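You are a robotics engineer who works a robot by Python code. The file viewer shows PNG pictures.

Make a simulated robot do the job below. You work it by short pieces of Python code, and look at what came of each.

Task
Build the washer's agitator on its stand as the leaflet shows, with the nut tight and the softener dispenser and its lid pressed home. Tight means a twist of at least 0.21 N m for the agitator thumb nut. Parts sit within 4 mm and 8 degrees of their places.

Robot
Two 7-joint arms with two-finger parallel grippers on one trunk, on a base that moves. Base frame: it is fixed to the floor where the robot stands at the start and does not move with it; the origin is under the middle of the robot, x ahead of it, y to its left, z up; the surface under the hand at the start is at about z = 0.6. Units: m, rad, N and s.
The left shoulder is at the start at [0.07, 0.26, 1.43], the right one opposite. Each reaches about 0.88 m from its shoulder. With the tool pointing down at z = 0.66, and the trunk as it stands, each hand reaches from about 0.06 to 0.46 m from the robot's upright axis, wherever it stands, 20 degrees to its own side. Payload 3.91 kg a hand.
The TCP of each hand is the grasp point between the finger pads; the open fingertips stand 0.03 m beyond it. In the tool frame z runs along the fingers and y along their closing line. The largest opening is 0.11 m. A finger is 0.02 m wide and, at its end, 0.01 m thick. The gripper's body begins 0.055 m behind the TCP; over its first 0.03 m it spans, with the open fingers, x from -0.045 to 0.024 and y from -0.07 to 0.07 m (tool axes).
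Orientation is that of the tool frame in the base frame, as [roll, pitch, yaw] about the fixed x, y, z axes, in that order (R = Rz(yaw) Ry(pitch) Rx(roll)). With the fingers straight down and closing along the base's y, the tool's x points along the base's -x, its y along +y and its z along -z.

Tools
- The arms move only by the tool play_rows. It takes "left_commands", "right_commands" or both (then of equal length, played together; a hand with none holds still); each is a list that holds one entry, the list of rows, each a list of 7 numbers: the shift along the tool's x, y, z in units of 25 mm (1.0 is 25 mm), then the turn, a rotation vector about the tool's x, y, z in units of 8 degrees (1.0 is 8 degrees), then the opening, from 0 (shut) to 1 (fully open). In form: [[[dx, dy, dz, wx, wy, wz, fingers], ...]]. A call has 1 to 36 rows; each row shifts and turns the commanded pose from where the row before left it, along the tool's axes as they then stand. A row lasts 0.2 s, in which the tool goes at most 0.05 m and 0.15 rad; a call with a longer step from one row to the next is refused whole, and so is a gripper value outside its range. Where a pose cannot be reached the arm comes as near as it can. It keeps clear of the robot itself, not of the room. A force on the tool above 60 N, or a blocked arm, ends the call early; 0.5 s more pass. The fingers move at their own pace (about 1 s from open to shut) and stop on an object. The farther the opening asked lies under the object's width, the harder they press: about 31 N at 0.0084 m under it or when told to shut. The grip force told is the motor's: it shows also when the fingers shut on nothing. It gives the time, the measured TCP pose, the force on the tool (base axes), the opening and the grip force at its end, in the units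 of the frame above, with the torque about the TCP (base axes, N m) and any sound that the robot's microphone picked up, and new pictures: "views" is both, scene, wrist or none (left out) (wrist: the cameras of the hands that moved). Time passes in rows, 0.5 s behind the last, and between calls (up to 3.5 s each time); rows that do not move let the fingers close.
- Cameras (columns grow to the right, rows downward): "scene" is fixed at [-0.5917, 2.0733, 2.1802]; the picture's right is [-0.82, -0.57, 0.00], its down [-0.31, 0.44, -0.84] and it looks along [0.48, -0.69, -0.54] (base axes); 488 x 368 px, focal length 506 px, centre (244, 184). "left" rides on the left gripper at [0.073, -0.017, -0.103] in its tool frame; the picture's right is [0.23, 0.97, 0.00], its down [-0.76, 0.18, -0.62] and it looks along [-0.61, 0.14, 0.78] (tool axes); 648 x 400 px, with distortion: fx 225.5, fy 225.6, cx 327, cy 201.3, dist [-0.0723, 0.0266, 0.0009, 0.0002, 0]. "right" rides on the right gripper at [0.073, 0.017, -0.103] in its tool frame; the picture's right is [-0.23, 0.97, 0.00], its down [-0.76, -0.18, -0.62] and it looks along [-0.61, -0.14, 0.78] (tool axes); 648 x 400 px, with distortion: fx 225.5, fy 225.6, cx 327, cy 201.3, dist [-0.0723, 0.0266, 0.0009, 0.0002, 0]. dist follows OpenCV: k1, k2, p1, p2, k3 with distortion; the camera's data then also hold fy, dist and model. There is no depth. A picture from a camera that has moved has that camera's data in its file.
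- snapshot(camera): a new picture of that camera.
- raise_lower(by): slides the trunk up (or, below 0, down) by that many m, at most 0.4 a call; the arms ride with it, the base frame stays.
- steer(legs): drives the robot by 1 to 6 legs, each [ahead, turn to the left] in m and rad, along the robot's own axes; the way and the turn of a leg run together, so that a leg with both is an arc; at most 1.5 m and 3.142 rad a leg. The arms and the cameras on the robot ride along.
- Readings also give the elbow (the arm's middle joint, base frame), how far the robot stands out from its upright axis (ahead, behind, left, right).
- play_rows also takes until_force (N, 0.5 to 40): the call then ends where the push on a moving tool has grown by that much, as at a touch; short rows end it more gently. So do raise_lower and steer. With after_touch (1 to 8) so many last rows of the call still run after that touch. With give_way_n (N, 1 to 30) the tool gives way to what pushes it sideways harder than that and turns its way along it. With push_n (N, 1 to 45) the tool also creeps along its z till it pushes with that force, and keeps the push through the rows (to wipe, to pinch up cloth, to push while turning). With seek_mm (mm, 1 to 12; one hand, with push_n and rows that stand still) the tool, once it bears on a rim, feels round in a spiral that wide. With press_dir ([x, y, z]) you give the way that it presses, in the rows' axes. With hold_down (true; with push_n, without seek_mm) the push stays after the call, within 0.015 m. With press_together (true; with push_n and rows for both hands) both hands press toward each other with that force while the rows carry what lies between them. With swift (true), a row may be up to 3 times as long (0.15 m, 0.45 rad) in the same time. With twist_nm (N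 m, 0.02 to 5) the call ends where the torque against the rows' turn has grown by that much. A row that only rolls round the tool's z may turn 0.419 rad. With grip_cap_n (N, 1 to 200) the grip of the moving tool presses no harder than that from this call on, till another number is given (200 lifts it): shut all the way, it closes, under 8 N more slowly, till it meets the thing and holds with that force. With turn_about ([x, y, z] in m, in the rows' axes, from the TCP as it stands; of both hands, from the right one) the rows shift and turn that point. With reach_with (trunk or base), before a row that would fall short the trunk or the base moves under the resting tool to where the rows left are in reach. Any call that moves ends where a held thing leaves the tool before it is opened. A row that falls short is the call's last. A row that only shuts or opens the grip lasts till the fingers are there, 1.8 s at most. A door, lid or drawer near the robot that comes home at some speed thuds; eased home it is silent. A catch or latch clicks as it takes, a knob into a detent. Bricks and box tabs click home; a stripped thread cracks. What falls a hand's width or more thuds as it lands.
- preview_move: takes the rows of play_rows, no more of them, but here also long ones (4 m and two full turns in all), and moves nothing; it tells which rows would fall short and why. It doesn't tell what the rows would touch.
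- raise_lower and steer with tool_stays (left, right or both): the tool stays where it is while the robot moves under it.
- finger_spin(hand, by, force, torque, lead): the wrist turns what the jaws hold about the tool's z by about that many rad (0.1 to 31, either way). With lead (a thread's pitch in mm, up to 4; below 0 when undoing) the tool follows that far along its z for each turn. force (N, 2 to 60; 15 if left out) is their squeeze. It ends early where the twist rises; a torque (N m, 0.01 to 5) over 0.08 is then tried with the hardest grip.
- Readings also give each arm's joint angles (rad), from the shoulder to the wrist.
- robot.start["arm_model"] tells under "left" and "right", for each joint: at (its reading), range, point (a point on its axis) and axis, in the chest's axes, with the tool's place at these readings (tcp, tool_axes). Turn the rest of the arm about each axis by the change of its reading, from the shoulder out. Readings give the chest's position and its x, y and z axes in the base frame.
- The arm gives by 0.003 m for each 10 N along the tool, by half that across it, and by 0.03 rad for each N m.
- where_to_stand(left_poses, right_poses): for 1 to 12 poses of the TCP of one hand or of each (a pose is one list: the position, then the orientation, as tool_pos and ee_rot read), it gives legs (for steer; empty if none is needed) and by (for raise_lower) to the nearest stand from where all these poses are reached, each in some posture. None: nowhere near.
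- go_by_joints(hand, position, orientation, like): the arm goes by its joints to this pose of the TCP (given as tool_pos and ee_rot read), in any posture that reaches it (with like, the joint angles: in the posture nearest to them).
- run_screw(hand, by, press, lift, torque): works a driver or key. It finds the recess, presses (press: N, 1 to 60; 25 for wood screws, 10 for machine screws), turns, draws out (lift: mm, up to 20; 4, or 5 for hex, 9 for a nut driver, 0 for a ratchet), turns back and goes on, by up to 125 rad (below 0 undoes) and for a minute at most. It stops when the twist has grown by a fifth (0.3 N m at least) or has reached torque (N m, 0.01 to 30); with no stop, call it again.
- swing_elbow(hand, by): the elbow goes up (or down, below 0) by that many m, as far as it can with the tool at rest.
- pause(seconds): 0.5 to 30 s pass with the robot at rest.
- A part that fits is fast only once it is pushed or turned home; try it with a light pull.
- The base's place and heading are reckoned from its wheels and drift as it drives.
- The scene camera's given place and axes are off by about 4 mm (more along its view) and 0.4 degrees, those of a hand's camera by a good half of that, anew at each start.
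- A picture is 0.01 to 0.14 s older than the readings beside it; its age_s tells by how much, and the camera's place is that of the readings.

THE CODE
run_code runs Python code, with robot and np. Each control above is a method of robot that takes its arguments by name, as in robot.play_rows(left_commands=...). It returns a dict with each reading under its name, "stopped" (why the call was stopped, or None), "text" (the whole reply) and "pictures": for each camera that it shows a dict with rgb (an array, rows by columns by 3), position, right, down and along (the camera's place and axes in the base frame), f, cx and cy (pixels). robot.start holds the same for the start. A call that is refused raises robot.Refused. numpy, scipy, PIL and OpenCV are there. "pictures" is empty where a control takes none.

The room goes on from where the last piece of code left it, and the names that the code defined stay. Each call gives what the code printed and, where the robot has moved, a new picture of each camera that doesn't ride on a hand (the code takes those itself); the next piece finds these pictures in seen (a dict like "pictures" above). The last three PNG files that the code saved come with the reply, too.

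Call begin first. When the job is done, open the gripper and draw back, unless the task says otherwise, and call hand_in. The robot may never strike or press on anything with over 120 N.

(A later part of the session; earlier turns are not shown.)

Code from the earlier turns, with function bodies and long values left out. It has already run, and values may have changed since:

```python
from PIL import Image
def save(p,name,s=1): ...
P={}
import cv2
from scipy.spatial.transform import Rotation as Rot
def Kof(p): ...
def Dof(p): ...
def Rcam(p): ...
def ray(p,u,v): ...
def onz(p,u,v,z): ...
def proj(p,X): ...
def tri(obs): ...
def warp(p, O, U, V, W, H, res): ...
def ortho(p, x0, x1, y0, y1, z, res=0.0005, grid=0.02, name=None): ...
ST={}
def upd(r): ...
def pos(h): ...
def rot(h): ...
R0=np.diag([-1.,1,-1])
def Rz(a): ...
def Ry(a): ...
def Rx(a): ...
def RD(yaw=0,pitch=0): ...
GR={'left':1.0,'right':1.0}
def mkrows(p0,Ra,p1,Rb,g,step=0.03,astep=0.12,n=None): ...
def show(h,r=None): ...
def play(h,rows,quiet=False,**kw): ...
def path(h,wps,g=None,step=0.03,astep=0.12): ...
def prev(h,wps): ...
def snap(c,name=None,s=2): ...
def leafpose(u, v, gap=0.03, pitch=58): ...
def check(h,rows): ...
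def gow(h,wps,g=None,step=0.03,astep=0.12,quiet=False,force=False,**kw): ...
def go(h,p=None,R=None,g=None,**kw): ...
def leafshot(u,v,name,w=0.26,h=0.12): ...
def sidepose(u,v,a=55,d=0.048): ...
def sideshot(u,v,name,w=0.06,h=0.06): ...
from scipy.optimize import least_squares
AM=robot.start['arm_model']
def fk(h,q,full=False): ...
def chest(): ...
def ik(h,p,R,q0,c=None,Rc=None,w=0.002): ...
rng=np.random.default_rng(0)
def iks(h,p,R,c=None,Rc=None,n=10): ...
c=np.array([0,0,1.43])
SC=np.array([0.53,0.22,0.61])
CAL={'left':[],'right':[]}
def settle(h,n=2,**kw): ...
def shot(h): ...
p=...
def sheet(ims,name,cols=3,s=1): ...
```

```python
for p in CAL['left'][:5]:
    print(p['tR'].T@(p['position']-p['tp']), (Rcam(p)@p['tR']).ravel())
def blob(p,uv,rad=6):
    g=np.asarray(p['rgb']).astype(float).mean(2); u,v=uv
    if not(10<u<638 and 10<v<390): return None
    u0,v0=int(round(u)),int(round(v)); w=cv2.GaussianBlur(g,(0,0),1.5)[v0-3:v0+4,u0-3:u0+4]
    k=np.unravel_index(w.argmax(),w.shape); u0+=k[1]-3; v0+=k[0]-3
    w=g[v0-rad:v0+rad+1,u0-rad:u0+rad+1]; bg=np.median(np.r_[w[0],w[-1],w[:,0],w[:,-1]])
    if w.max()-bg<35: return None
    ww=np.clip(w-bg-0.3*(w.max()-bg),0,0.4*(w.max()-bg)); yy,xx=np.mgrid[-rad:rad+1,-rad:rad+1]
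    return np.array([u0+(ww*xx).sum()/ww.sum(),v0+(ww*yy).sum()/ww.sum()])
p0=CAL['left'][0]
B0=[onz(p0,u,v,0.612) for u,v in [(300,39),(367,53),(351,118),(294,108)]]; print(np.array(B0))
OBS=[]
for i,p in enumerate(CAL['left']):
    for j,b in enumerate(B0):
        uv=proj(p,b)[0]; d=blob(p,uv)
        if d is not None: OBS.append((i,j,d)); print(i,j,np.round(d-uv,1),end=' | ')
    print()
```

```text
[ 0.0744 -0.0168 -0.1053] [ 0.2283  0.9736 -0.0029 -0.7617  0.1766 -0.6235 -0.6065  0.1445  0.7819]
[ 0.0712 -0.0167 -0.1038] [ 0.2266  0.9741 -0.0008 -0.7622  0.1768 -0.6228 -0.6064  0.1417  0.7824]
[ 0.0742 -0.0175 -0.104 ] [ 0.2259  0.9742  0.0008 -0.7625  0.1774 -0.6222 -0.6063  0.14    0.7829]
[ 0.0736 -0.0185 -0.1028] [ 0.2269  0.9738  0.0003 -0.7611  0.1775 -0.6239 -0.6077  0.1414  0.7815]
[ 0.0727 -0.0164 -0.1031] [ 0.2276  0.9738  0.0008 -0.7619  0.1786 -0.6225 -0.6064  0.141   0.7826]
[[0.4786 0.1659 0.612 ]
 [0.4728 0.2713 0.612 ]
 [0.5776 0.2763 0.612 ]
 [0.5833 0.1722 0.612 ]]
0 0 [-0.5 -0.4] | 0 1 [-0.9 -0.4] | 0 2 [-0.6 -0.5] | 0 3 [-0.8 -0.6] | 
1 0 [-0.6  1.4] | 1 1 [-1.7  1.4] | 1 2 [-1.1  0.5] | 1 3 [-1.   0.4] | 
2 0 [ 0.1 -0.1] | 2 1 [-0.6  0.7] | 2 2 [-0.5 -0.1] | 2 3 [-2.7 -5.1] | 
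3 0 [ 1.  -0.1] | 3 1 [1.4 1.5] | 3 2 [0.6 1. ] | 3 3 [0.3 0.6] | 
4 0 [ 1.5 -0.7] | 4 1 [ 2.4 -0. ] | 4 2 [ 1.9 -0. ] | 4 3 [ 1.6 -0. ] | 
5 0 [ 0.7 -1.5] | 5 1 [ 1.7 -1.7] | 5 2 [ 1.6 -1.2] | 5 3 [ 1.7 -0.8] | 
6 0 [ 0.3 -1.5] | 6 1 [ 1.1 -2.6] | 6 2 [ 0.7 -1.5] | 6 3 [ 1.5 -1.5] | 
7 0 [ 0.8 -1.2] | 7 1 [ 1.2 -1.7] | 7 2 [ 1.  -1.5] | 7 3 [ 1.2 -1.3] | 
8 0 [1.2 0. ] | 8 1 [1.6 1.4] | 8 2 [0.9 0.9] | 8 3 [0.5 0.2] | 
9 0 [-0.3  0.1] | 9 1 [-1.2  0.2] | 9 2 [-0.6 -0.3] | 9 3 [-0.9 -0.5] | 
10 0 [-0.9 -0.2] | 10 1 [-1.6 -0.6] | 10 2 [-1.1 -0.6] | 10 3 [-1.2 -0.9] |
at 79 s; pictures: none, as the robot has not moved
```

```python
OBS=[o for o in OBS if not(o[0]==2 and o[1]==3)]
def nomext(ps):
    t=np.mean([p['tR'].T@(p['position']-p['tp']) for p in ps],0)
    R=Rot.from_matrix([ortho_(p['tR'].T@Rcam(p).T) for p in ps]).mean().as_matrix(); return t,R
def ortho_(M):
    u,s,vt=np.linalg.svd(M); return u@vt
tN,RN=nomext(CAL['left']); print(tN,RN)
def withpose(p,C,Rwc):
    q=dict(p); q['position']=C; q['right'],q['down'],q['along']=Rwc.T; return q
def ba(ps,obs,B,src,tN,RN):
    def cam(p,x):
        dR=Rot.from_rotvec(x[3:6]).as_matrix()
        if src=='tool': tp,tR=p['tp'],p['tR']
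        else:
            tR=ortho_(Rcam(p).T)@RN.T; tp=p['position']-tR@tN
            if src=='avg': tp=(tp+p['tp'])/2; tR=ortho_(tR+p['tR'])
        return withpose(p,tp+tR@(tN+x[:3]),tR@dR@RN)
    def f(x):
        cs=[cam(p,x) for p in ps]; Bx=x[6:].reshape(-1,3)
        return np.r_[np.concatenate([proj(cs[i],Bx[j])[0]-d for i,j,d in obs]),x[:3]/0.003*0.3,x[3:6]/0.005*0.3]
    s=least_squares(f,np.r_[np.zeros(6),np.array(B).ravel()],x_scale=1e-3)
    print(src,'rms',np.sqrt(np.mean(s.fun[:-6]**2)),s.x[:6]); print(s.x[6:].reshape(-1,3)); return s
for src in ['tool','cam','avg']: s=ba(CAL['left'],OBS,B0,src,tN,RN)
```

```text
[ 0.0731 -0.0172 -0.1036] [[ 0.227  -0.7617 -0.6069]
 [ 0.9739  0.1776  0.1413]
 [ 0.0001 -0.6231  0.7821]]
tool rms 0.37729164616685024 [-0.0003 -0.0024 -0.0009 -0.0064 -0.0024 -0.0011]
[[0.4803 0.1646 0.6131]
 [0.475  0.2687 0.6125]
 [0.5791 0.2744 0.6135]
 [0.5844 0.1702 0.6131]]
cam rms 0.2990212833191289 [ 0.0022  0.0001 -0.0022  0.0025 -0.0076 -0.0048]
[[0.4797 0.1645 0.6122]
 [0.4737 0.2694 0.6115]
 [0.5786 0.2755 0.6125]
 [0.5846 0.1706 0.6128]]
avg rms 0.21872121423638918 [ 0.0009 -0.0012 -0.0014 -0.002  -0.005  -0.003 ]
[[0.48   0.1645 0.6127]
 [0.4744 0.269  0.612 ]
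 [0.5788 0.2749 0.613 ]
 [0.5845 0.1704 0.613 ]]
at 79 s; pictures: none, as the robot has not moved
```

```python
go('left',[0.52,0.22,0.84],RD(0),quiet=True); settle('left')
BL=s.x[6:].reshape(-1,3); XL=s.x[:6].copy()
T=[]
for k in range(10):
    d=[[0.2,0,0],[0,0.2,0],[0,0,0.2],[-0.2,0,0],[0,-0.2,0]][k%5]
    play('left',[d+[0,0,0,1],[0,0,0,0,0,0,1],[-x for x in d]+[0,0,0,1],[0,0,0,0,0,0,1]],quiet=True)
    p=shot('left'); c,Rc=chest(); a,b=fk('left',p['q'])
    uv=np.array([blob(p,proj(p,b_)[0]) for b_ in BL])
    print(p['tp'],p['position'],a,c,uv.mean(0).round(2),ST['left_ee_rot'],p['q'])
```

```text
[0.5212 0.2189 0.839 ] [0.4472 0.2037 0.942 ] [ 0.5204  0.2195 -0.5856] [-0.     -0.      1.4252] [325.83  96.47] [-3.14, 0.0, 3.139] [ 0.628  0.267 -0.651  0.948 -1.239 -0.977  1.621]
[0.5222 0.2191 0.8401] [0.4472 0.2015 0.9435] [ 0.5209  0.2192 -0.585 ] [-0.0004 -0.0001  1.4252] [326.8   96.06] [-3.14, 0.0, 3.139] [ 0.63   0.265 -0.651  0.946 -1.241 -0.981  1.623]
[0.5213 0.2203 0.8393] [0.4479 0.2038 0.9426] [ 0.5216  0.2203 -0.5844] [-0.0003  0.0002  1.4237] [325.97  96.02] [-3.14, 0.0, 3.139] [ 0.63   0.267 -0.649  0.948 -1.241 -0.981  1.623]
[0.5218 0.2206 0.8403] [0.4493 0.2027 0.9437] [ 0.5221  0.2202 -0.5847] [-0.0004  0.0003  1.4237] [326.74  95.49] [-3.14, 0.0, 3.139] [ 0.632  0.265 -0.649  0.942 -1.239 -0.981  1.62 ]
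[0.5203 0.2196 0.8391] [0.4492 0.2038 0.9432] [ 0.5209  0.2194 -0.5856] [-0.0002  0.0005  1.4237] [327.06  96.03] [-3.14, 0.0, 3.139] [ 0.63   0.264 -0.649  0.942 -1.239 -0.981  1.62 ]
[0.5225 0.2184 0.8391] [0.4489 0.2021 0.9438] [ 0.5223  0.2194 -0.5845] [-0.0002  0.0002  1.4237] [326.61  95.48] [-3.14, 0.0, 3.139] [ 0.632  0.264 -0.648  0.942 -1.239 -0.981  1.62 ]
[0.5227 0.2182 0.8396] [0.4491 0.2018 0.9443] [ 0.5226  0.2194 -0.5838] [ 0.0009 -0.0013  1.4249] [326.75  95.34] [-3.14, 0.0, 3.139] [ 0.632  0.264 -0.646  0.944 -1.241 -0.983  1.62 ]
[0.5199 0.2201 0.8392] [0.4474 0.2028 0.9441] [ 0.5206  0.2193 -0.5848] [ 0.0006 -0.      1.4257] [326.39  96.32] [-3.14, 0.0, 3.139] [ 0.627  0.265 -0.644  0.949 -1.243 -0.984  1.623]
[0.5204 0.2202 0.8395] [0.4469 0.2026 0.9432] [ 0.5206  0.2197 -0.5848] [ 0.0004 -0.      1.4257] [326.47  96.92] [-3.14, 0.0, 3.139] [ 0.627  0.265 -0.644  0.949 -1.243 -0.986  1.621]
[0.5237 0.2185 0.8401] [0.4492 0.2036 0.943 ] [ 0.522   0.2201 -0.5851] [0.0006 0.0002 1.4257] [326.71  95.49] [-3.14, 0.0, 3.139] [ 0.63   0.264 -0.644  0.941 -1.237 -0.983  1.614]
at 90 s; pictures: scene
```

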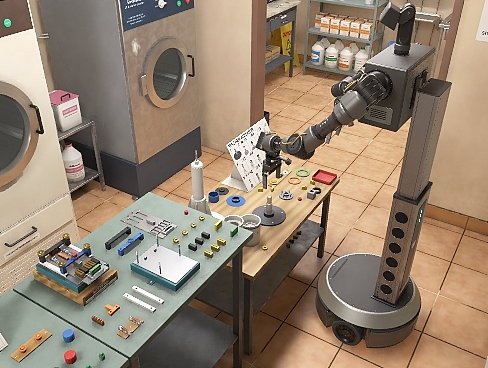

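```python
for p in CAL['left']:
    a,b=fk('left',p['q']); tR=ortho_(Rcam(p).T)@RN.T; tp=p['position']-tR@tN
    print((tp+p['tp'])/2-a, np.degrees(Rot.from_matrix(p['tR']@b.T).as_rotvec()).round(2), np.degrees(Rot.from_matrix(p['tR']@tR.T).as_rotvec()).round(2))
print(ST['chest axes'],ST['trunk travel left (down, up)'],ST['robot x, y, heading'])
```

```text
[0.0003 0.0001 1.4265] [-0.03 -0.02  0.06] [-0.18 -0.02 -0.07]
[-0.0003  0.0008  1.4238] [-0.08  0.09  0.03] [-0.05 -0.04  0.02]
[-0.0012  0.      1.4238] [0.07 0.11 0.01] [-0.   -0.08  0.06]
[-0.      0.0002  1.4249] [0.04 0.08 0.02] [0.06 0.   0.  ]
[-0.0002 -0.0009  1.4257] [-0.15 -0.01  0.02] [-0.06 -0.01 -0.04]
[0.0003 0.0002 1.4262] [ 0.07 -0.09  0.01] [ 0.05 -0.06  0.  ]
[-0.0001  0.      1.4245] [-0.   -0.01  0.06] [-0.06  0.    0.05]
[0.0003 0.0002 1.4247] [ 0.13 -0.01  0.02] [ 0.05 -0.02  0.11]
[0.0007 0.0005 1.4242] [-0.05 -0.03  0.07] [-0.1  -0.05  0.03]
[ 0.0003 -0.0008  1.4256] [-0.01  0.04  0.06] [ 0.1   0.04 -0.02]
[ 0.0005 -0.0003  1.4266] [-0.02 -0.05 -0.03] [ 0.03  0.03 -0.13]
[[1.0, 0.0, -0.0001], [0.0, 1.0, -0.0002], [0.0001, 0.0002, 1.0]] [-0.936, 0.004] [0.0037, -0.0001, -0.001]
at 90 s; pictures: none, as the robot has not moved
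```

```python
parts={'brass':(0.67,-0.063),'seal':(0.43,-0.138),'green':(0.59,-0.265),'steel':(0.675,-0.2),'cap':(0.86,0.18),'cup':(0.845,0.27),'nut':(0.39,0.46)}
qn=np.array([1.3,0.4,-1.9,1.3,-1.0,-0.1,1.5])
for hd,fw in [(-25,0.04),(-35,0.04)]:
    Rc=Rz(hd); print(hd)
    for n,(x,y) in parts.items():
        out=[]
        for cz in [1.0,1.1,1.2,1.3,1.4]:
            q,e=ik('left',[x,y,0.632],RD(-90),qn,np.array([fw,0,cz]),Rc); out.append(round(e,3))
        print(n,out)
    for z in [0.7,0.9,1.05,1.15,1.27]:
        q,e=ik('left',[0.53,0.22,z],RD(-90),qn,np.array([fw,0,1.428]),Rc); print(z,round(e,4),q.round(2),fk('left',q,True)[2][3].round(2))
```

```text
-25
brass [np.float64(0.0), np.float64(0.0), np.float64(0.0), np.float64(0.027), np.float64(0.085)]
seal [np.float64(0.0), np.float64(0.0), np.float64(0.0), np.float64(0.0), np.float64(0.022)]
green [np.float64(0.0), np.float64(0.003), np.float64(0.031), np.float64(0.065), np.float64(0.126)]
steel [np.float64(0.0), np.float64(0.007), np.float64(0.037), np.float64(0.073), np.float64(0.137)]
cap [np.float64(0.007), np.float64(0.022), np.float64(0.051), np.float64(0.096), np.float64(0.155)]
cup [np.float64(0.0), np.float64(0.012), np.float64(0.042), np.float64(0.087), np.float64(0.147)]
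nut [np.float64(0.0), np.float64(0.0), np.float64(0.0), np.float64(0.0), np.float64(0.0)]
0.7 0.0 [ 0.38  0.66 -1.14  0.98 -0.68 -0.42  0.34] [ 0.2   0.47 -0.29]
0.9 0.0 [ 0.88  1.05 -1.63  1.81 -0.98 -0.47  1.06] [ 0.23  0.57 -0.14]
1.05 0.0 [ 1.52  1.16 -2.01  2.2  -1.19 -0.29  1.42] [ 0.25  0.6  -0.02]
1.15 0.0 [ 2.    1.16 -2.21  2.36 -1.29 -0.04  1.57] [0.23 0.6  0.06]
1.27 0.0 [ 2.5   1.11 -2.33  2.4  -1.37  0.33  1.61] [0.2  0.59 0.14]
-35
brass [np.float64(0.0), np.float64(0.0), np.float64(0.0), np.float64(0.0), np.float64(0.058)]
seal [np.float64(0.0), np.float64(0.0), np.float64(0.0), np.float64(0.0), np.float64(0.0)]
green [np.float64(0.0), np.float64(0.0), np.float64(0.002), np.float64(0.044), np.float64(0.102)]
steel [np.float64(0.0), np.float64(0.0), np.float64(0.007), np.float64(0.05), np.float64(0.108)]
cap [np.float64(0.0), np.float64(0.0), np.float64(0.027), np.float64(0.073), np.float64(0.133)]
cup [np.float64(0.0), np.float64(0.0), np.float64(0.02), np.float64(0.068), np.float64(0.128)]
nut [np.float64(0.0), np.float64(0.0), np.float64(0.0), np.float64(0.0), np.float64(0.0)]
0.7 0.0 [ 0.24  0.81 -1.17  1.11 -0.55 -0.36  0.51] [ 0.15  0.52 -0.27]
0.9 0.0 [ 0.53  1.25 -1.36  1.91 -0.86 -0.51  1.04] [ 0.15  0.61 -0.12]
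1.05 0.0 [ 1.27  1.45 -1.76  2.3  -1.21 -0.35  1.39] [ 0.14  0.63 -0.03]
1.15 0.0002 [ 2.38  1.48 -2.5   2.48 -1.45 -0.06  1.57] [0.12 0.64 0.02]
1.27 0.0354 [ 2.74  1.21 -2.55  2.49 -1.45  0.37  1.72] [0.15 0.61 0.13]
at 90 s; pictures: none, as the robot has not moved
```

```python
EXTN={'left':(tN.copy(),RN.copy())}
tR_,RR_=nomext([dict(P['sv2'],tp=np.array([0.4498,-0.1201,0.7987]),tR=Rot.from_euler('xyz',[-0.3,-0.1,-0.2],degrees=True).as_matrix()@R0)])
EXTN['left']=(np.array([0.073,-0.017,-0.1033]),RN.copy())
M=np.diag([1,-1,1.]); EXTN['right']=(np.array([0.073,0.017,-0.1033]),M@RN@np.diag([-1,1,1.]))
print(EXTN['right'][1],RR_)
EXT={h:(EXTN[h][0].copy(),EXTN[h][1].copy()) for h in EXTN}
CH={'xy':[],'yaw':[],'z':[]}
def reset_chest(): CH['xy'].clear(); CH['yaw'].clear(); CH['z'].clear(); CH['last']=None
def feed():
    key=(tuple(ST['chest position']),tuple(ST['left_tool_pos']),tuple(ST['right_tool_pos']))
    if CH.get('last')==key: return
    CH['last']=key
    c,Rc=chest(); CH['yaw'].append(np.arctan2(Rc[1,0]-Rc[0,1],Rc[0,0]+Rc[1,1])); Rm=Rz(np.degrees(np.mean(CH['yaw'][-30:])))
    cs=[c]+[pos(h)-Rm@fk(h,ST[h+'_joint angles'])[0] for h in ['left','right']]
    cm=np.average(cs,0,weights=[2,1,1]); CH['xy'].append(cm[:2])
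    tz=1.4294-ST['trunk travel left (down, up)'][1]; z=0.7*cm[2]+0.3*tz
    if CH['z'] and abs(z-np.mean(CH['z'][-4:]))>0.0013: CH['z'].clear()
    CH['z'].append(z)
def est(h):
    feed(); Rm=Rz(np.degrees(np.mean(CH['yaw'][-30:]))); c=np.r_[np.mean(CH['xy'][-20:],0),np.mean(CH['z'][-4:])]
    a,b=fk(h,ST[h+'_joint angles'])
    return 0.75*(c+Rm@a)+0.25*pos(h), ortho_(Rm@b+rot(h))
def shot(h):
    p=snap(h); tp,tR=est(h); t0,Rn=EXTN[h]
    cR=ortho_(Rcam(p).T)@Rn.T; cp=p['position']-cR@t0
    q=dict(p); q['tp']=0.8*tp+0.2*cp; q['tR']=ortho_(2*tR+cR); q['h']=h; q['q']=np.array(ST[h+'_joint angles']); q['w']=ST[h+'_grip_width']
    return recam(q)
def recam(q):
    t,R=EXT[q['h']]; return withpose(q,q['tp']+q['tR']@t,q['tR']@R)
# re-pose calibration shots
CL=[]
for k,p in enumerate(CAL['left']):
    a,b=fk('left',p['q']); t0,Rn=EXTN['left']; cR=ortho_(Rcam(p).T)@Rn.T; cp=p['position']-cR@t0
    q=dict(p); q['tp']=0.6*(a+np.array([0,0,1.425]))+0.2*p['tp']+0.2*cp; q['tR']=ortho_(b+p['tR']+cR); CL.append(q)
s=ba(CL,OBS,B0,'tool',*EXTN['left'])
```

```text
[[-0.227  -0.7617 -0.6069]
 [ 0.9739 -0.1776 -0.1413]
 [-0.0001 -0.6231  0.7821]] [[-0.2265 -0.7626 -0.6059]
 [ 0.974  -0.1777 -0.1404]
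 [-0.0006 -0.622   0.7831]]
tool rms 0.24044483971605446 [ 0.0017 -0.0016 -0.0002 -0.0054 -0.0078  0.0054]
[[0.4798 0.1652 0.6128]
 [0.4751 0.2693 0.6121]
 [0.5792 0.2742 0.6134]
 [0.5839 0.1701 0.6132]]
at 90 s; pictures: none, as the robot has not moved
```

```python
from scipy.ndimage import map_coordinates, gaussian_filter
def prep(p):
    if '_sm' not in p: p['_sm']=[gaussian_filter(np.asarray(p['rgb'])[...,k].astype(float),0.6) for k in range(3)]
    return p['_sm']
def circ(c,n=60,a0=0,a1=360):
    a=np.radians(np.linspace(a0,a1,n,endpoint=(a1-a0<360))); return np.stack([c[0]+c[3]*np.cos(a),c[1]+c[3]*np.sin(a),np.full(n,c[2])],1)
def ctan(n=60,a0=0,a1=360):
    a=np.radians(np.linspace(a0,a1,n,endpoint=(a1-a0<360))); return np.stack([-np.sin(a),np.cos(a),0*a],1)
def hidden(p,X):
    # hidden by own gripper (approx) or outside the picture
    uv=proj(p,X); bad=(uv[:,0]<5)|(uv[:,0]>642)|(uv[:,1]<4)|(uv[:,1]>395)
    if 'tp' not in p: return bad
    Xt=(X-p['tp'])@p['tR']; C=EXT[p['h']][0]; w=p.get('w',0.11)
    for z,x0,x1,y0,y1 in [(z,-0.016,0.016,w/2-0.002,w/2+0.016+(0.006 if z<0.01 else 0)) for z in np.arange(-0.05,0.034,0.004)]+[(-0.055,-0.06,0.027,-0.01,0.075)]:
        t=(z-C[2])/(Xt[:,2]-C[2]); I=C+(Xt-C)*t[:,None]
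        bad|=(t<1)&(t>0)&(I[:,0]>x0)&(I[:,0]<x1)&(np.abs(I[:,1])>y0)&(np.abs(I[:,1])<y1)
    return bad
def edges(p,X,T,k=3,thr=6,mask=True):
    uv=proj(p,X); t=proj(p,X+1e-4*T)-uv; t/=np.linalg.norm(t,axis=1)[:,None]+1e-12; n=np.stack([t[:,1],-t[:,0]],1)
    s=np.arange(-k-0.5,k+0.51,0.25); G=uv[:,None,:]+s[None,:,None]*n[:,None,:]
    pr=np.stack([map_coordinates(c,[G[...,1],G[...,0]],order=3,mode='nearest',prefilter=False) for c in prep(p)],-1)
    g=np.linalg.norm(pr[:,2:]-pr[:,:-2],axis=2)*2; ss=s[1:-1]
    gw=g*np.exp(-0.5*(ss/(1.3*k))**2)
    lm=np.zeros_like(g,bool); lm[:,1:-1]=(g[:,1:-1]>=g[:,2:])&(g[:,1:-1]>=g[:,:-2])
    i=np.clip((gw*lm).argmax(1),1,len(ss)-2); ar=np.arange(len(X)); a,b,c=g[ar,i-1],g[ar,i],g[ar,i+1]
    off=ss[i]+0.25*0.5*(a-c)/np.minimum(a-2*b+c,-1e-9); ok=lm[ar,i]&(b>thr)
    if mask: ok&=~hidden(p,X)
    return uv+off[:,None]*n,n,ok
def fitcurve(ps,fun,x0,free,ks=(4,3,2,1.5),vis=None,verbose=True,mask=True):
    x=np.array(x0,float); free=list(free)
    for k in ks:
        X,T=fun(x); E=[]
        for p in ps:
            e,n,ok=edges(p,X,T,k,mask=mask)
            if vis is not None: ok&=vis(p,X,x)
            E.append((e,n,ok))
        def f(y):
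            xx=x.copy(); xx[free]=y; X,_=fun(xx)
            return np.concatenate([((proj(p,X)-e)*n).sum(1)[ok] for p,(e,n,ok) in zip(ps,E)])
        s=least_squares(f,x[free],loss='cauchy',f_scale=0.15*k,x_scale=1e-3); x[free]=s.x
    if verbose: print('fit',x,'n',len(s.fun),'med',np.median(np.abs(s.fun)).round(2),'inl',(np.abs(s.fun)<0.5).mean().round(2))
    return x
def cfun(x): return circ(x),ctan()
def fitc(ps,c0,free=(0,1,2,3),**kw): return fitcurve(ps,cfun,c0,free,**kw)
def overlay(p,curves,center=None,half=40,s=6,col=(255,0,0)):
    if center is None: center=np.concatenate(curves).mean(0)
    u,v=proj(p,center)[0]; u0,v0=u-half,v-half
    M=np.array([[s,0,-s*u0],[0,s,-s*v0]],float); im=cv2.warpAffine(np.asarray(p['rgb']).astype(np.uint8),M,(int(2*half*s),int(2*half*s)),flags=cv2.INTER_CUBIC)
    for X in curves:
        for a in proj(p,X): cv2.circle(im,(int(round((a[0]-u0)*s)),int(round((a[1]-v0)*s))),1,col,-1)
    return im
def setext(h,x):
    t,R=EXTN[h]; EXT[h]=(t+x[:3],Rot.from_rotvec(x[3:6]).as_matrix()@R)
setext('left',np.array([0.0009,-0.0012,-0.0008,-0.003,-0.005,0]))
for p in CL: p['w']=0.11
CL=[recam(p) for p in CL]
C={}
C['plate']=fitc(CL,[0.5295,0.2197,0.61,0.09])
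C['lid']=fitc(CL,[0.742,0.208,0.604,0.05])
C['disp']=fitc([CL[i] for i in (0,1,5,7,9,10)],list(tri([(CL[0],495,113),(CL[7],790-648,657-520),(CL[10],1178-648,969-780)])[0])+[0.048])
C['green']=fitc(CL,[0.588,-0.262,0.604,0.04])
C['cam']=fitc(CL,[0.546,0.003,0.606,0.04])
sheet([overlay(CL[i],[circ(C[k])],half=h,s=240/h) for k,h,i in [('plate',90,1),('lid',60,3),('disp',90,1),('green',60,0),('cam',60,1),('disp',90,7)]],'s.png')
```

```text
fit [0.5295 0.2197 0.6093 0.0906] n 658 med 0.25 inl 0.81
fit [0.7523 0.2105 0.6051 0.054 ] n 370 med 0.28 inl 0.8
fit [0.4931 0.4559 0.7104 0.0498] n 177 med 0.53 inl 0.49
fit [ 0.5917 -0.2648  0.5997  0.0379] n 145 med 0.5 inl 0.5
fit [0.5519 0.0032 0.6081 0.0402] n 466 med 0.27 inl 0.73
at 90 s; pictures: s.png
```

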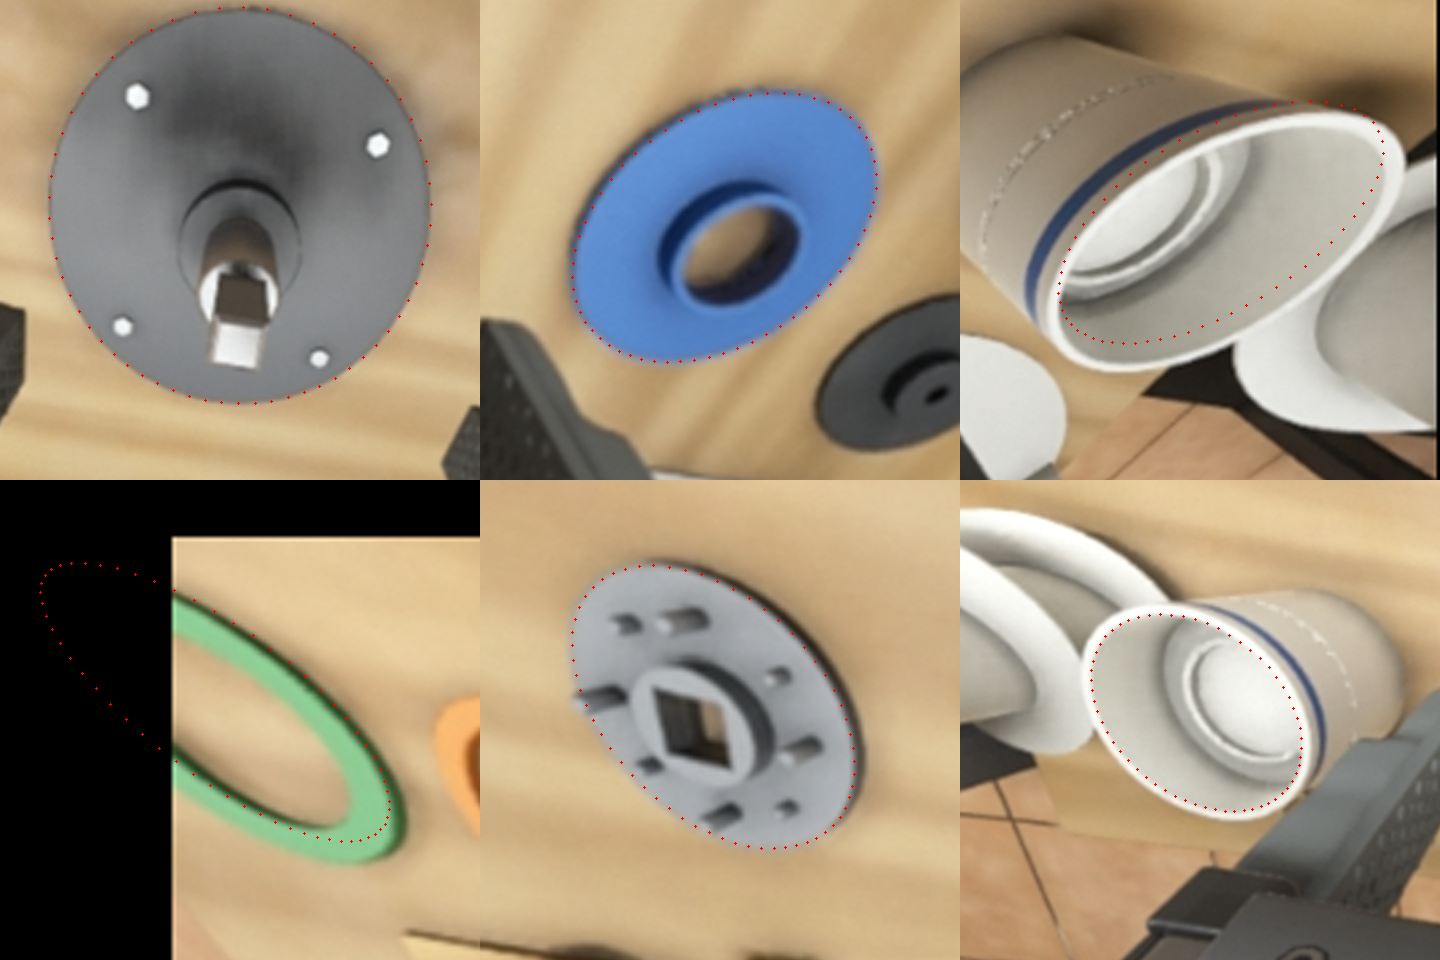

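```python
print(tri([(CL[1],971-648,149),(CL[3],324,408-260),(CL[5],1622-1296,402-260),(CL[9],331,937-780)]))
CMD={}
def cur(h):
    return CMD[h] if h in CMD else est(h)
def path(h,wps,g=None,step=0.03,astep=0.12):
    p,Rc=cur(h); rows=[]; g=GR[h] if g is None else g
    for w in wps:
        p1=p if w[0] is None else np.array(w[0],float); R1=Rc if w[1] is None else w[1]
        rows+=mkrows(p,Rc,p1,R1,g,step,astep); p,Rc=p1,R1
    return rows
def play(h,rows,quiet=False,**kw):
    r=None; p,Rc=cur(h); p=p.copy()
    for i in range(0,len(rows),36):
        r=upd(robot.play_rows(**{h+'_commands':[rows[i:i+36]]},**kw))
        if r['stopped']: break
    GR[h]=rows[-1][6]
    for w in rows:
        p=p+Rc@np.array(w[:3])*0.025; Rc=Rc@Rot.from_rotvec(np.array(w[3:6])*np.radians(8)).as_matrix()
    pe,Re=est(h)
    special=r['stopped'] or any(k in kw for k in ['push_n','give_way_n','seek_mm','turn_about','twist_nm']) or 'out of reach' in r['text']
    if special or np.linalg.norm(pe-p)>0.008: CMD[h]=(pe,Re)
    elif np.linalg.norm(ST[h+'_ft_force'])<2.5+LOAD[h] and not np.any(np.array(rows[-1][:6])): CMD[h]=(p+0.3*(pe-p),ortho_(Rc*0.7+Re*0.3))
    else: CMD[h]=(p,Rc)
    if not quiet or r['stopped']: show(h,r)
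    return r
LOAD={'left':0,'right':0}
def show(h,r=None):
    pe,Re=est(h)
    s='%s p=%s rpy=%s F=%s T=%s w=%.4f gf=%.1f'%(h,pe,np.round(Rot.from_matrix(Re@R0.T).as_euler('xyz',degrees=True),1),ST[h+'_ft_force'],ST[h+'_torque'],ST[h+'_grip_width'],ST[h+'_finger_force'])
    if r is not None:
        if r.get('stopped'): s+=' STOP:'+str(r['stopped'])
        ex=[l for l in r['text'].split('\n') if not any(l.startswith(k) for k in ['left_','right_','time_s','trunk travel','robot x','stands out','chest ','left joints allow','right joints allow']) and l.strip()]
        if ex: s+=' | '+' / '.join(ex)
    print(s)
def gow(h,wps,g=None,step=0.03,astep=0.12,quiet=False,force=False,rest=1,**kw):
    rows=path(h,wps,g,step,astep)
    if not force:
        ok,t=check(h,rows if len(rows)<=36 else path(h,wps,g,0.1,0.4))
        if not ok: raise RuntimeError(t)
    rows=rows+[[0,0,0,0,0,0,rows[-1][6]]]*rest
    return play(h,rows,quiet,**kw)
def trunk(z=None,by=None,stays=None):
    if by is None: by=z-(1.4294-ST['trunk travel left (down, up)'][1])
    by=min(by,ST['trunk travel left (down, up)'][1])
    while abs(by)>0.004:
        b=float(np.clip(by,-0.4,0.4)); by-=b
        r=upd(robot.raise_lower(by=b,**({'tool_stays':stays} if stays else {}))); CMD.clear()
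        ex=[l for l in r['text'].split('\n') if 'reach' in l or 'stop' in l]
        if r['stopped'] or ex: print('trunk:',r['stopped'],ex); break
    print('chest z',ST['chest position'][2])
trunk(1.36,stays='left')
NL=[]
for yaw in [0,-60,-120,-180,-240]:
    go('left',[0.5295,0.2197,0.765],RD(yaw)); NL.append(shot('left'))
sheet([overlay(p,[circ([0.5295,0.2197,0.72,0.012],12)],half=40,s=6) for p in NL],'s.png')
```

```text
(array([0.5318, 0.2195, 0.7209]), [0.0015, 0.0026, 0.0015, 0.001])
chest z 1.3618
left p=[0.527  0.2194 0.7632] rpy=[-0.   0.1 -0.1] F=[0.1, 0.0, 0.3] T=[-0.02, 0.01, 0.02] w=0.1100 gf=0.1
left p=[0.5296 0.2194 0.7645] rpy=[ -0.1   0.1 -60. ] F=[-0.2, -0.2, 0.9] T=[0.02, -0.01, 0.01] w=0.1100 gf=0.1
left p=[0.53   0.2192 0.7648] rpy=[  -0.2    0.1 -119.9] F=[-0.8, -0.1, -1.0] T=[0.01, -0.02, -0.02] w=0.1100 gf=0.1
left p=[0.5296 0.2187 0.7647] rpy=[   0.    -0.2 -180. ] F=[0.1, 0.3, 0.1] T=[0.03, -0.03, 0.0] w=0.1100 gf=0.1
left p=[0.5299 0.2187 0.7661] rpy=[  0.1   0.1 119.8] F=[0.9, 0.0, 0.6] T=[0.01, -0.01, 0.0] w=0.1100 gf=0.0
at 104 s; pictures: scene, s.png
```

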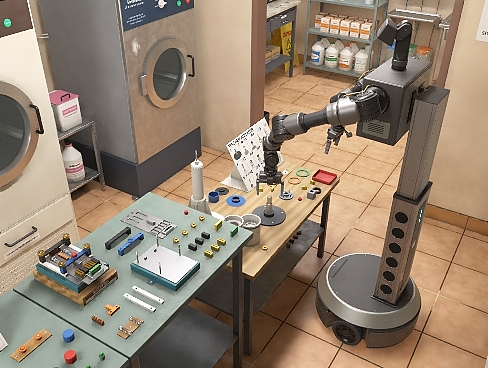

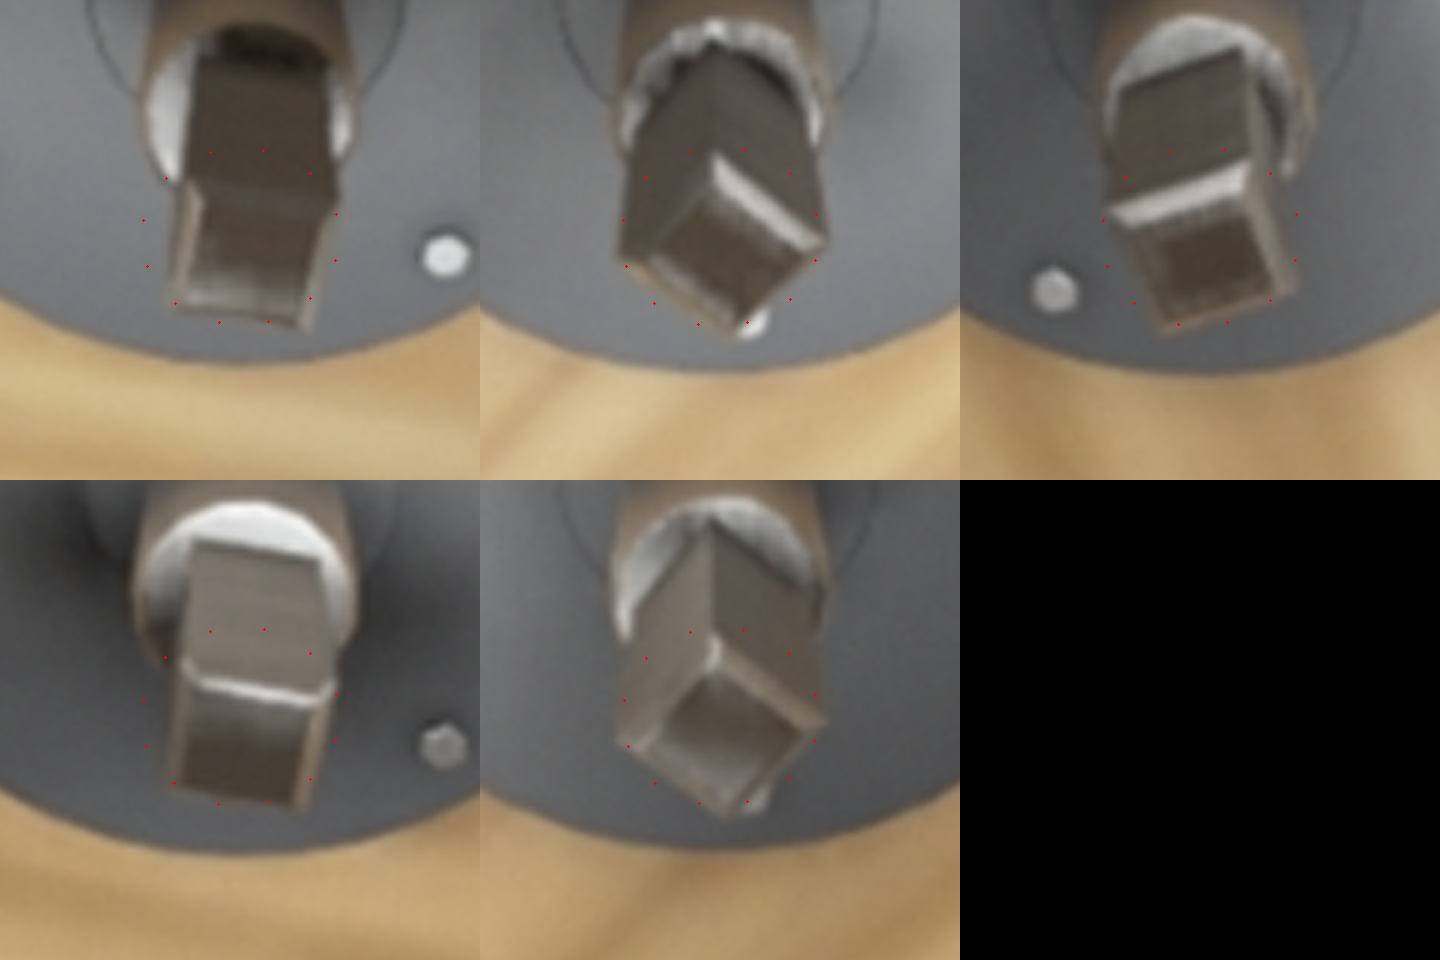

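```python
cor=[[(183,182),(339,198),(310,333),(165,312)],[(235,155),(349,245),(255,340),(137,257)],[(149,207),(290,160),(340,293),(203,335)],[(181,178),(337,198),(308,332),(165,310)],[(235,157),(348,242),(252,340),(135,259)]]
def sq(c,half,yaw,z): return np.array([np.r_[np.array(c[:2])+ (Rz(yaw)@[sx*half,sy*half,0])[:2],z] for sx,sy in [(1,1),(-1,1),(-1,-1),(1,-1)]])
Q0=sq([0.5295,0.2197],0.01,3,0.722)
ALL=CL+NL; OB=list(OBS); PTS=list(BL)+list(Q0)
for k,p in enumerate(NL):
    c0=proj(p,circ([0.5295,0.2197,0.72,0.012],12).mean(0))[0]; pq=proj(p,Q0)
    for uv in cor[k]:
        d=c0+(np.array(uv)-240)/6; j=np.linalg.norm(pq-d,axis=1).argmin(); OB.append((11+k,4+j,d))
    for j,b in enumerate(BL):
        uv=proj(p,b)[0]; d=blob(p,uv)
        if d is not None and not(k in(1,2,4) and uv[1]>140 and abs(uv[0]-325)<15): OB.append((11+k,j,d))
# red spacer & rubber washer & cap centroids by colour
def colblob(p,X,fn,rad):
    uv=proj(p,X)[0]; u0,v0=np.round(uv).astype(int)
    if hidden(p,circ(list(X)+[0.02],12)).any() or not(rad<u0<647-rad and rad<v0<399-rad): return None
    w=np.asarray(p['rgb']).astype(float)[v0-rad:v0+rad+1,u0-rad:u0+rad+1]; m=fn(w)
    from scipy.ndimage import binary_fill_holes
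    m=binary_fill_holes(m)
    if m.sum()<20 or m[0].any() or m[-1].any() or m[:,0].any() or m[:,-1].any(): return None
    yy,xx=np.mgrid[-rad:rad+1,-rad:rad+1]; return np.array([u0+xx[m].mean(),v0+yy[m].mean()])
PTS.append(np.array([0.467,-0.012,0.607]))
for i,p in enumerate(ALL):
    d=colblob(p,PTS[-1],lambda w:(w[...,0]>1.9*w[...,1]),22)
    if d is not None: OB.append((i,8,d)); print(i,d-proj(p,PTS[-1])[0])
s=ba(ALL,OB,PTS,'tool',*EXTN['left'])
res=s.fun[:-6].reshape(-1,2)
for i in range(len(ALL)): print(i,np.round([r for r,o in zip(res,OB) if o[0]==i],1).tolist())
J=s.jac; print(np.sqrt(np.diag(np.linalg.inv(J.T@J)))[:6]*0.3)
```

```text
4 [ 1.1466 -2.0542]
6 [-1.9426 -3.2902]
8 [ 2.1923 -0.5259]
9 [4.2752 2.8206]
tool rms 0.4066979232077707 [ 0.0001 -0.0018  0.0009 -0.0051 -0.0051  0.0023]
[[ 0.4804  0.1654  0.6131]
 [ 0.4753  0.2689  0.6131]
 [ 0.5787  0.2741  0.6139]
 [ 0.5838  0.1705  0.6136]
 [ 0.5379  0.2293  0.7236]
 [ 0.5202  0.2281  0.723 ]
 [ 0.5212  0.2104  0.7234]
 [ 0.5388  0.2116  0.7235]
 [ 0.471  -0.0086  0.6062]]
0 [[0.4, 0.1], [0.2, 0.0], [0.4, 0.1], [0.3, 0.0]]
1 [[0.8, -0.2], [0.4, -0.2], [0.6, -0.2], [0.6, -0.2]]
2 [[-0.0, -0.4], [-0.0, -0.2], [-0.2, -0.2]]
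3 [[0.1, -0.1], [0.1, -0.2], [0.1, -0.3], [0.0, -0.3]]
4 [[0.2, 0.3], [0.1, 0.3], [0.2, 0.5], [0.1, 0.4], [0.2, 0.2]]
5 [[0.4, -0.0], [0.1, 0.2], [0.1, -0.2], [0.3, -0.3]]
6 [[0.2, -0.6], [-0.2, 0.3], [0.1, -0.5], [0.2, -0.9], [-0.6, -0.1]]
7 [[-0.2, -0.3], [0.1, 0.1], [0.1, 0.2], [0.1, 0.2]]
8 [[0.0, -0.5], [0.0, -0.7], [-0.0, -0.5], [0.0, -0.3], [-0.2, -0.2]]
9 [[0.1, 0.5], [-0.0, 0.6], [-0.2, 0.4], [0.1, 0.5], [-0.8, 0.3]]
10 [[-0.2, -0.0], [-0.0, 0.1], [0.1, 0.0], [0.0, 0.2]]
11 [[-0.1, -1.0], [-0.7, -0.0], [-0.6, -0.5], [-0.3, -0.5], [-1.0, -0.4], [-1.2, -0.4], [-0.8, -0.1], [-0.9, -0.3]]
12 [[0.4, -0.3], [0.8, -0.0], [0.1, 0.7], [0.7, 1.0], [0.2, 0.2], [0.2, 0.2], [0.2, 0.2]]
13 [[-0.1, 0.7], [0.4, 0.4], [-0.0, -0.1], [0.0, 0.3], [-0.0, 0.3], [-0.1, 0.2], [0.2, 0.2], [-0.1, 0.3]]
14 [[-0.2, -0.8], [-0.6, -0.1], [-0.6, -0.6], [-0.7, -0.7], [-0.4, -0.1], [-0.3, -0.1], [-0.3, -0.3], [-0.2, -0.4]]
15 [[-0.0, 0.1], [0.4, 0.4], [0.4, 0.3], [0.9, 1.0], [-0.0, 0.6], [0.5, 0.8], [0.4, 1.0]]
[0.0003 0.0002 0.0008 0.0004 0.0008 0.0022]
at 104 s; pictures: none, as the robot has not moved
```

```python
XL=s.x[:6].copy(); setext('left',XL); CL=[recam(p) for p in CL]; NL=[recam(p) for p in NL]
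BOLT=s.x[6:].reshape(-1,3)[:4]; print(BOLT.mean(0))
S=P['scene']
for uv in [(810/2,392/2),(970/2,462/2),(490/2,730/2),(640/2,515/2),(478/2,735/2)]: print(onz(S,*uv,0))
print(onz(P['sv3'],925/2,82/2,0.6),onz(P['sv3'],1155/2,110/2,0.8),onz(P['sv2'],290/2,181/2,0.6))
go('left',[0.50,0.22,0.90],RD(-150),quiet=True); go('left',[0.50,0.25,0.95],RD(-30))
go('right',[0.42,-0.33,1.05],RD(0,60))
print(ST['right_elbow'],ST['left_elbow'],ST['stands out'])
```

```text
[0.5296 0.2197 0.6134]
[ 0.2328 -1.2944  0.    ]
[-0.3796 -1.1866  0.    ]
[0.3648 0.6861 0.    ]
[ 0.4373 -0.2789  0.    ]
[0.3813 0.7161 0.    ]
[0.3357 0.6451 0.6   ] [0.3321 0.6935 0.8   ] [ 0.3815 -0.3439  0.6   ]
left p=[0.4995 0.2497 0.9505] rpy=[ -0.2  -0.  -29.7] F=[0.6, 0.4, 0.3] T=[-0.01, -0.03, 0.02] w=0.1100 gf=0.1
right p=[ 0.4192 -0.329   1.0502] rpy=[ -0.4 -59.9   0.1] F=[0.0, -1.0, 0.1] T=[-0.01, 0.01, 0.01] w=0.1100 gf=0.0
[0.0437, -0.5346, 1.0988] [0.3976, 0.4433, 1.2943] [0.572, 0.284, 0.519, 0.612]
at 114 s; pictures: scene
```

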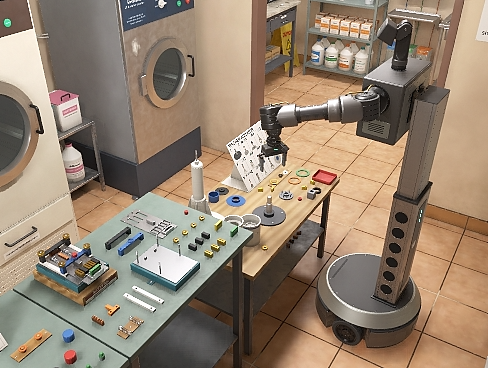

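```python
def drive(legs,**kw):
    r=upd(robot.steer(legs=legs,**kw)); CMD.clear(); reset_chest()
    print(r['stopped'],ST['robot x, y, heading'],[l for l in r['text'].split('\n') if 'bump' in l or 'reach' in l]); return r
r=drive([[0.04,0],[0,-0.61]])
settle('left'); show('left')
p=shot('left'); save(p,'a.png',2)
go('left',[0.53,0.22,0.80],RD(-90)); A1=[shot('left')]
go('left',[0.53,0.22,0.80],RD(-180)); A1.append(shot('left'))
for p in A1:
    print([np.round(onz(p,*blob(p,proj(p,b)[0]),0.6134)-b,4) if blob(p,proj(p,b)[0]) is not None else None for b in BOLT])
sheet([overlay(p,[BOLT],half=90,s=3) for p in A1],'s.png')
```

```text
None [0.0384, 0.0022, -0.612] []
left p=[ 0.5921 -0.0834  0.9502] rpy=[ -0.1  -0.1 -64.9] F=[-0.1, 0.1, -0.5] T=[0.0, 0.02, 0.0] w=0.1100 gf=0.1
left p=[0.5294 0.2216 0.7995] rpy=[ -0.    0.1 -89.7] F=[-0.5, -0.5, 0.5] T=[0.0, -0.04, -0.03] w=0.1100 gf=0.0
left p=[0.5297 0.2204 0.8004] rpy=[ -0.2   0.  179.6] F=[-0.5, -0.7, 0.0] T=[0.02, 0.0, 0.01] w=0.1100 gf=0.1
[array([-0.0006, -0.0007,  0.0003]), array([-0.0002, -0.0008,  0.0003]), array([ 0.    , -0.0009, -0.0005]), array([-0.0003, -0.0012, -0.0002])]
[array([-0.0007, -0.0003,  0.0003]), array([-0.0004, -0.    ,  0.0003]), array([-0.0002, -0.0001, -0.0005]), array([-0.0004, -0.0003, -0.0002])]
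at 124 s; pictures: scene, a.png, s.png
```

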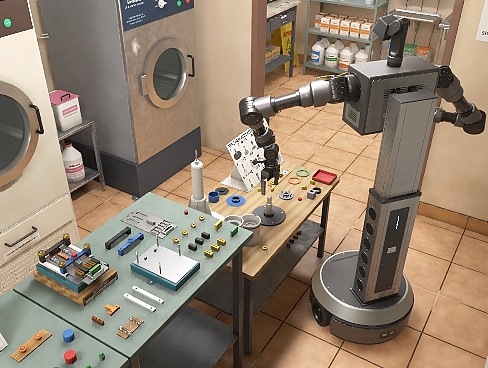

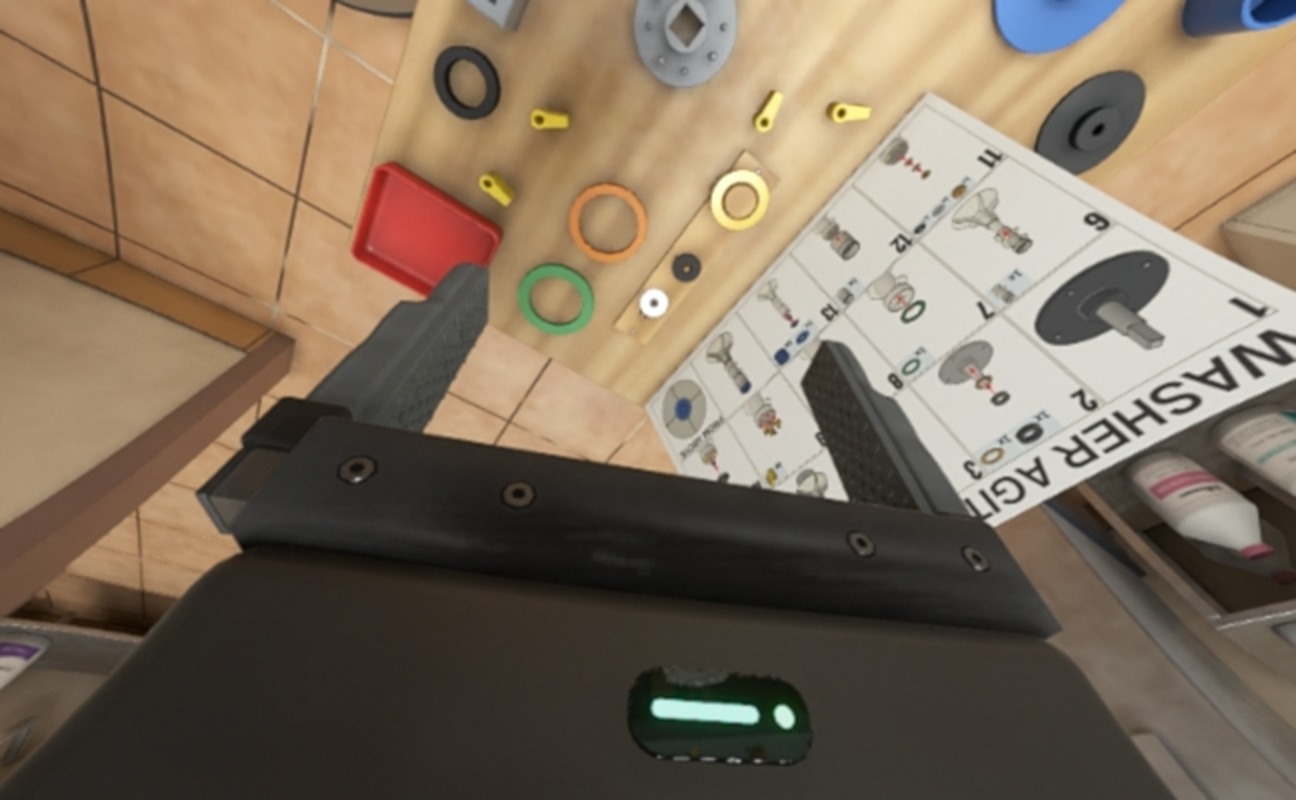

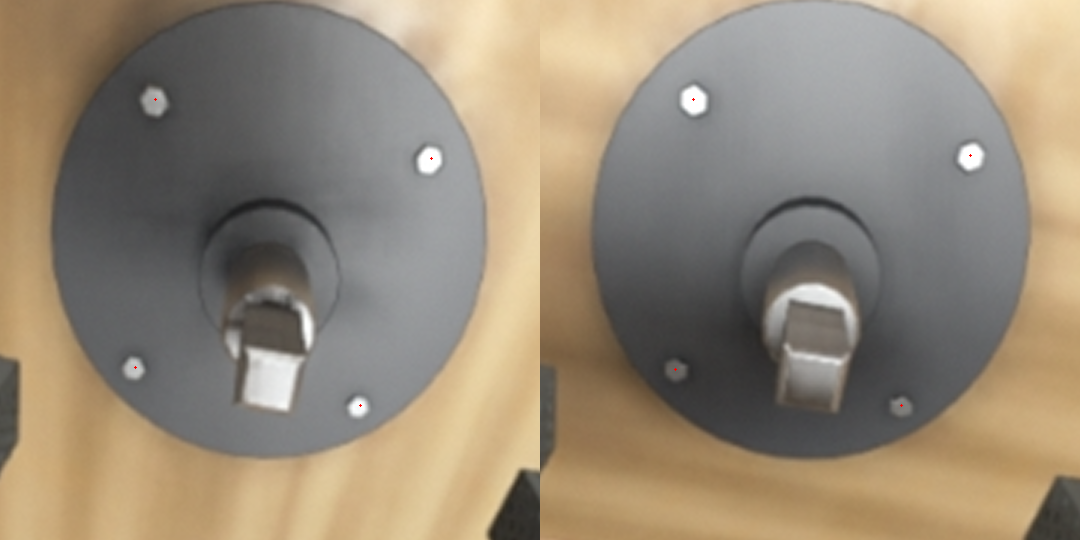

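```python
SX,SY=0.5293,0.2193
def sideview(p,c,w=0.12,z0=0.59,z1=0.75,res=0.0002):
    # warp on the vertical plane through c that faces the camera, with z ticks
    d=np.array(p['position'][:2])-np.array(c[:2]); d/=np.linalg.norm(d); U=np.array([-d[1],d[0],0])
    im=warp(p,np.array([c[0],c[1],z1])-U*w/2,U,[0,0,-1],w,z1-z0,res).copy()
    for z in np.arange(np.ceil(z0/0.01)*0.01,z1,0.01):
        r=int(round((z1-z)/res)); cv2.line(im,(0,r),(10,r),(255,0,0),1); cv2.putText(im,'%.2f'%z,(12,r+4),0,0.4,(255,0,0),1)
        for a in np.arange(-0.05,0.051,0.01): cv2.circle(im,(int(round((w/2+a)/res)),r),1,(255,0,255),-1)
    return im
trunk(1.18,stays='left')
go('left',[0.60,0.05,0.80],RD(-90))
go('left',[0.62,0.03,0.70],RD(-90,10)); A2=[shot('left')]
go('left',[0.66,-0.06,0.70],RD(-90)); A2.append(shot('left'))
go('left',[0.60,-0.08,0.70],RD(-30,10)); A2.append(shot('left'))
sheet([p['rgb'][:260] for p in A2],'s.png',cols=1,s=2)
```

```text
chest z 1.1805
left p=[0.6016 0.0493 0.7998] rpy=[ -0.1  -0.  -89.8] F=[-0.3, 0.1, 0.3] T=[-0.01, -0.02, -0.02] w=0.1100 gf=0.0
left p=[0.6213 0.03   0.6996] rpy=[  0.3 -10.2 -89.8] F=[-0.1, 0.4, 0.9] T=[-0.04, -0.04, -0.01] w=0.1100 gf=0.0
left p=[ 0.6596 -0.0598  0.699 ] rpy=[ -0.1  -0.2 -90. ] F=[0.4, 0.0, 0.1] T=[0.02, -0.01, 0.01] w=0.1100 gf=0.0
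left p=[ 0.5993 -0.08    0.7012] rpy=[ -0.1 -10.2 -30. ] F=[0.0, -0.5, 0.0] T=[0.01, 0.02, -0.01] w=0.1100 gf=0.2
at 136 s; pictures: scene, s.png
```

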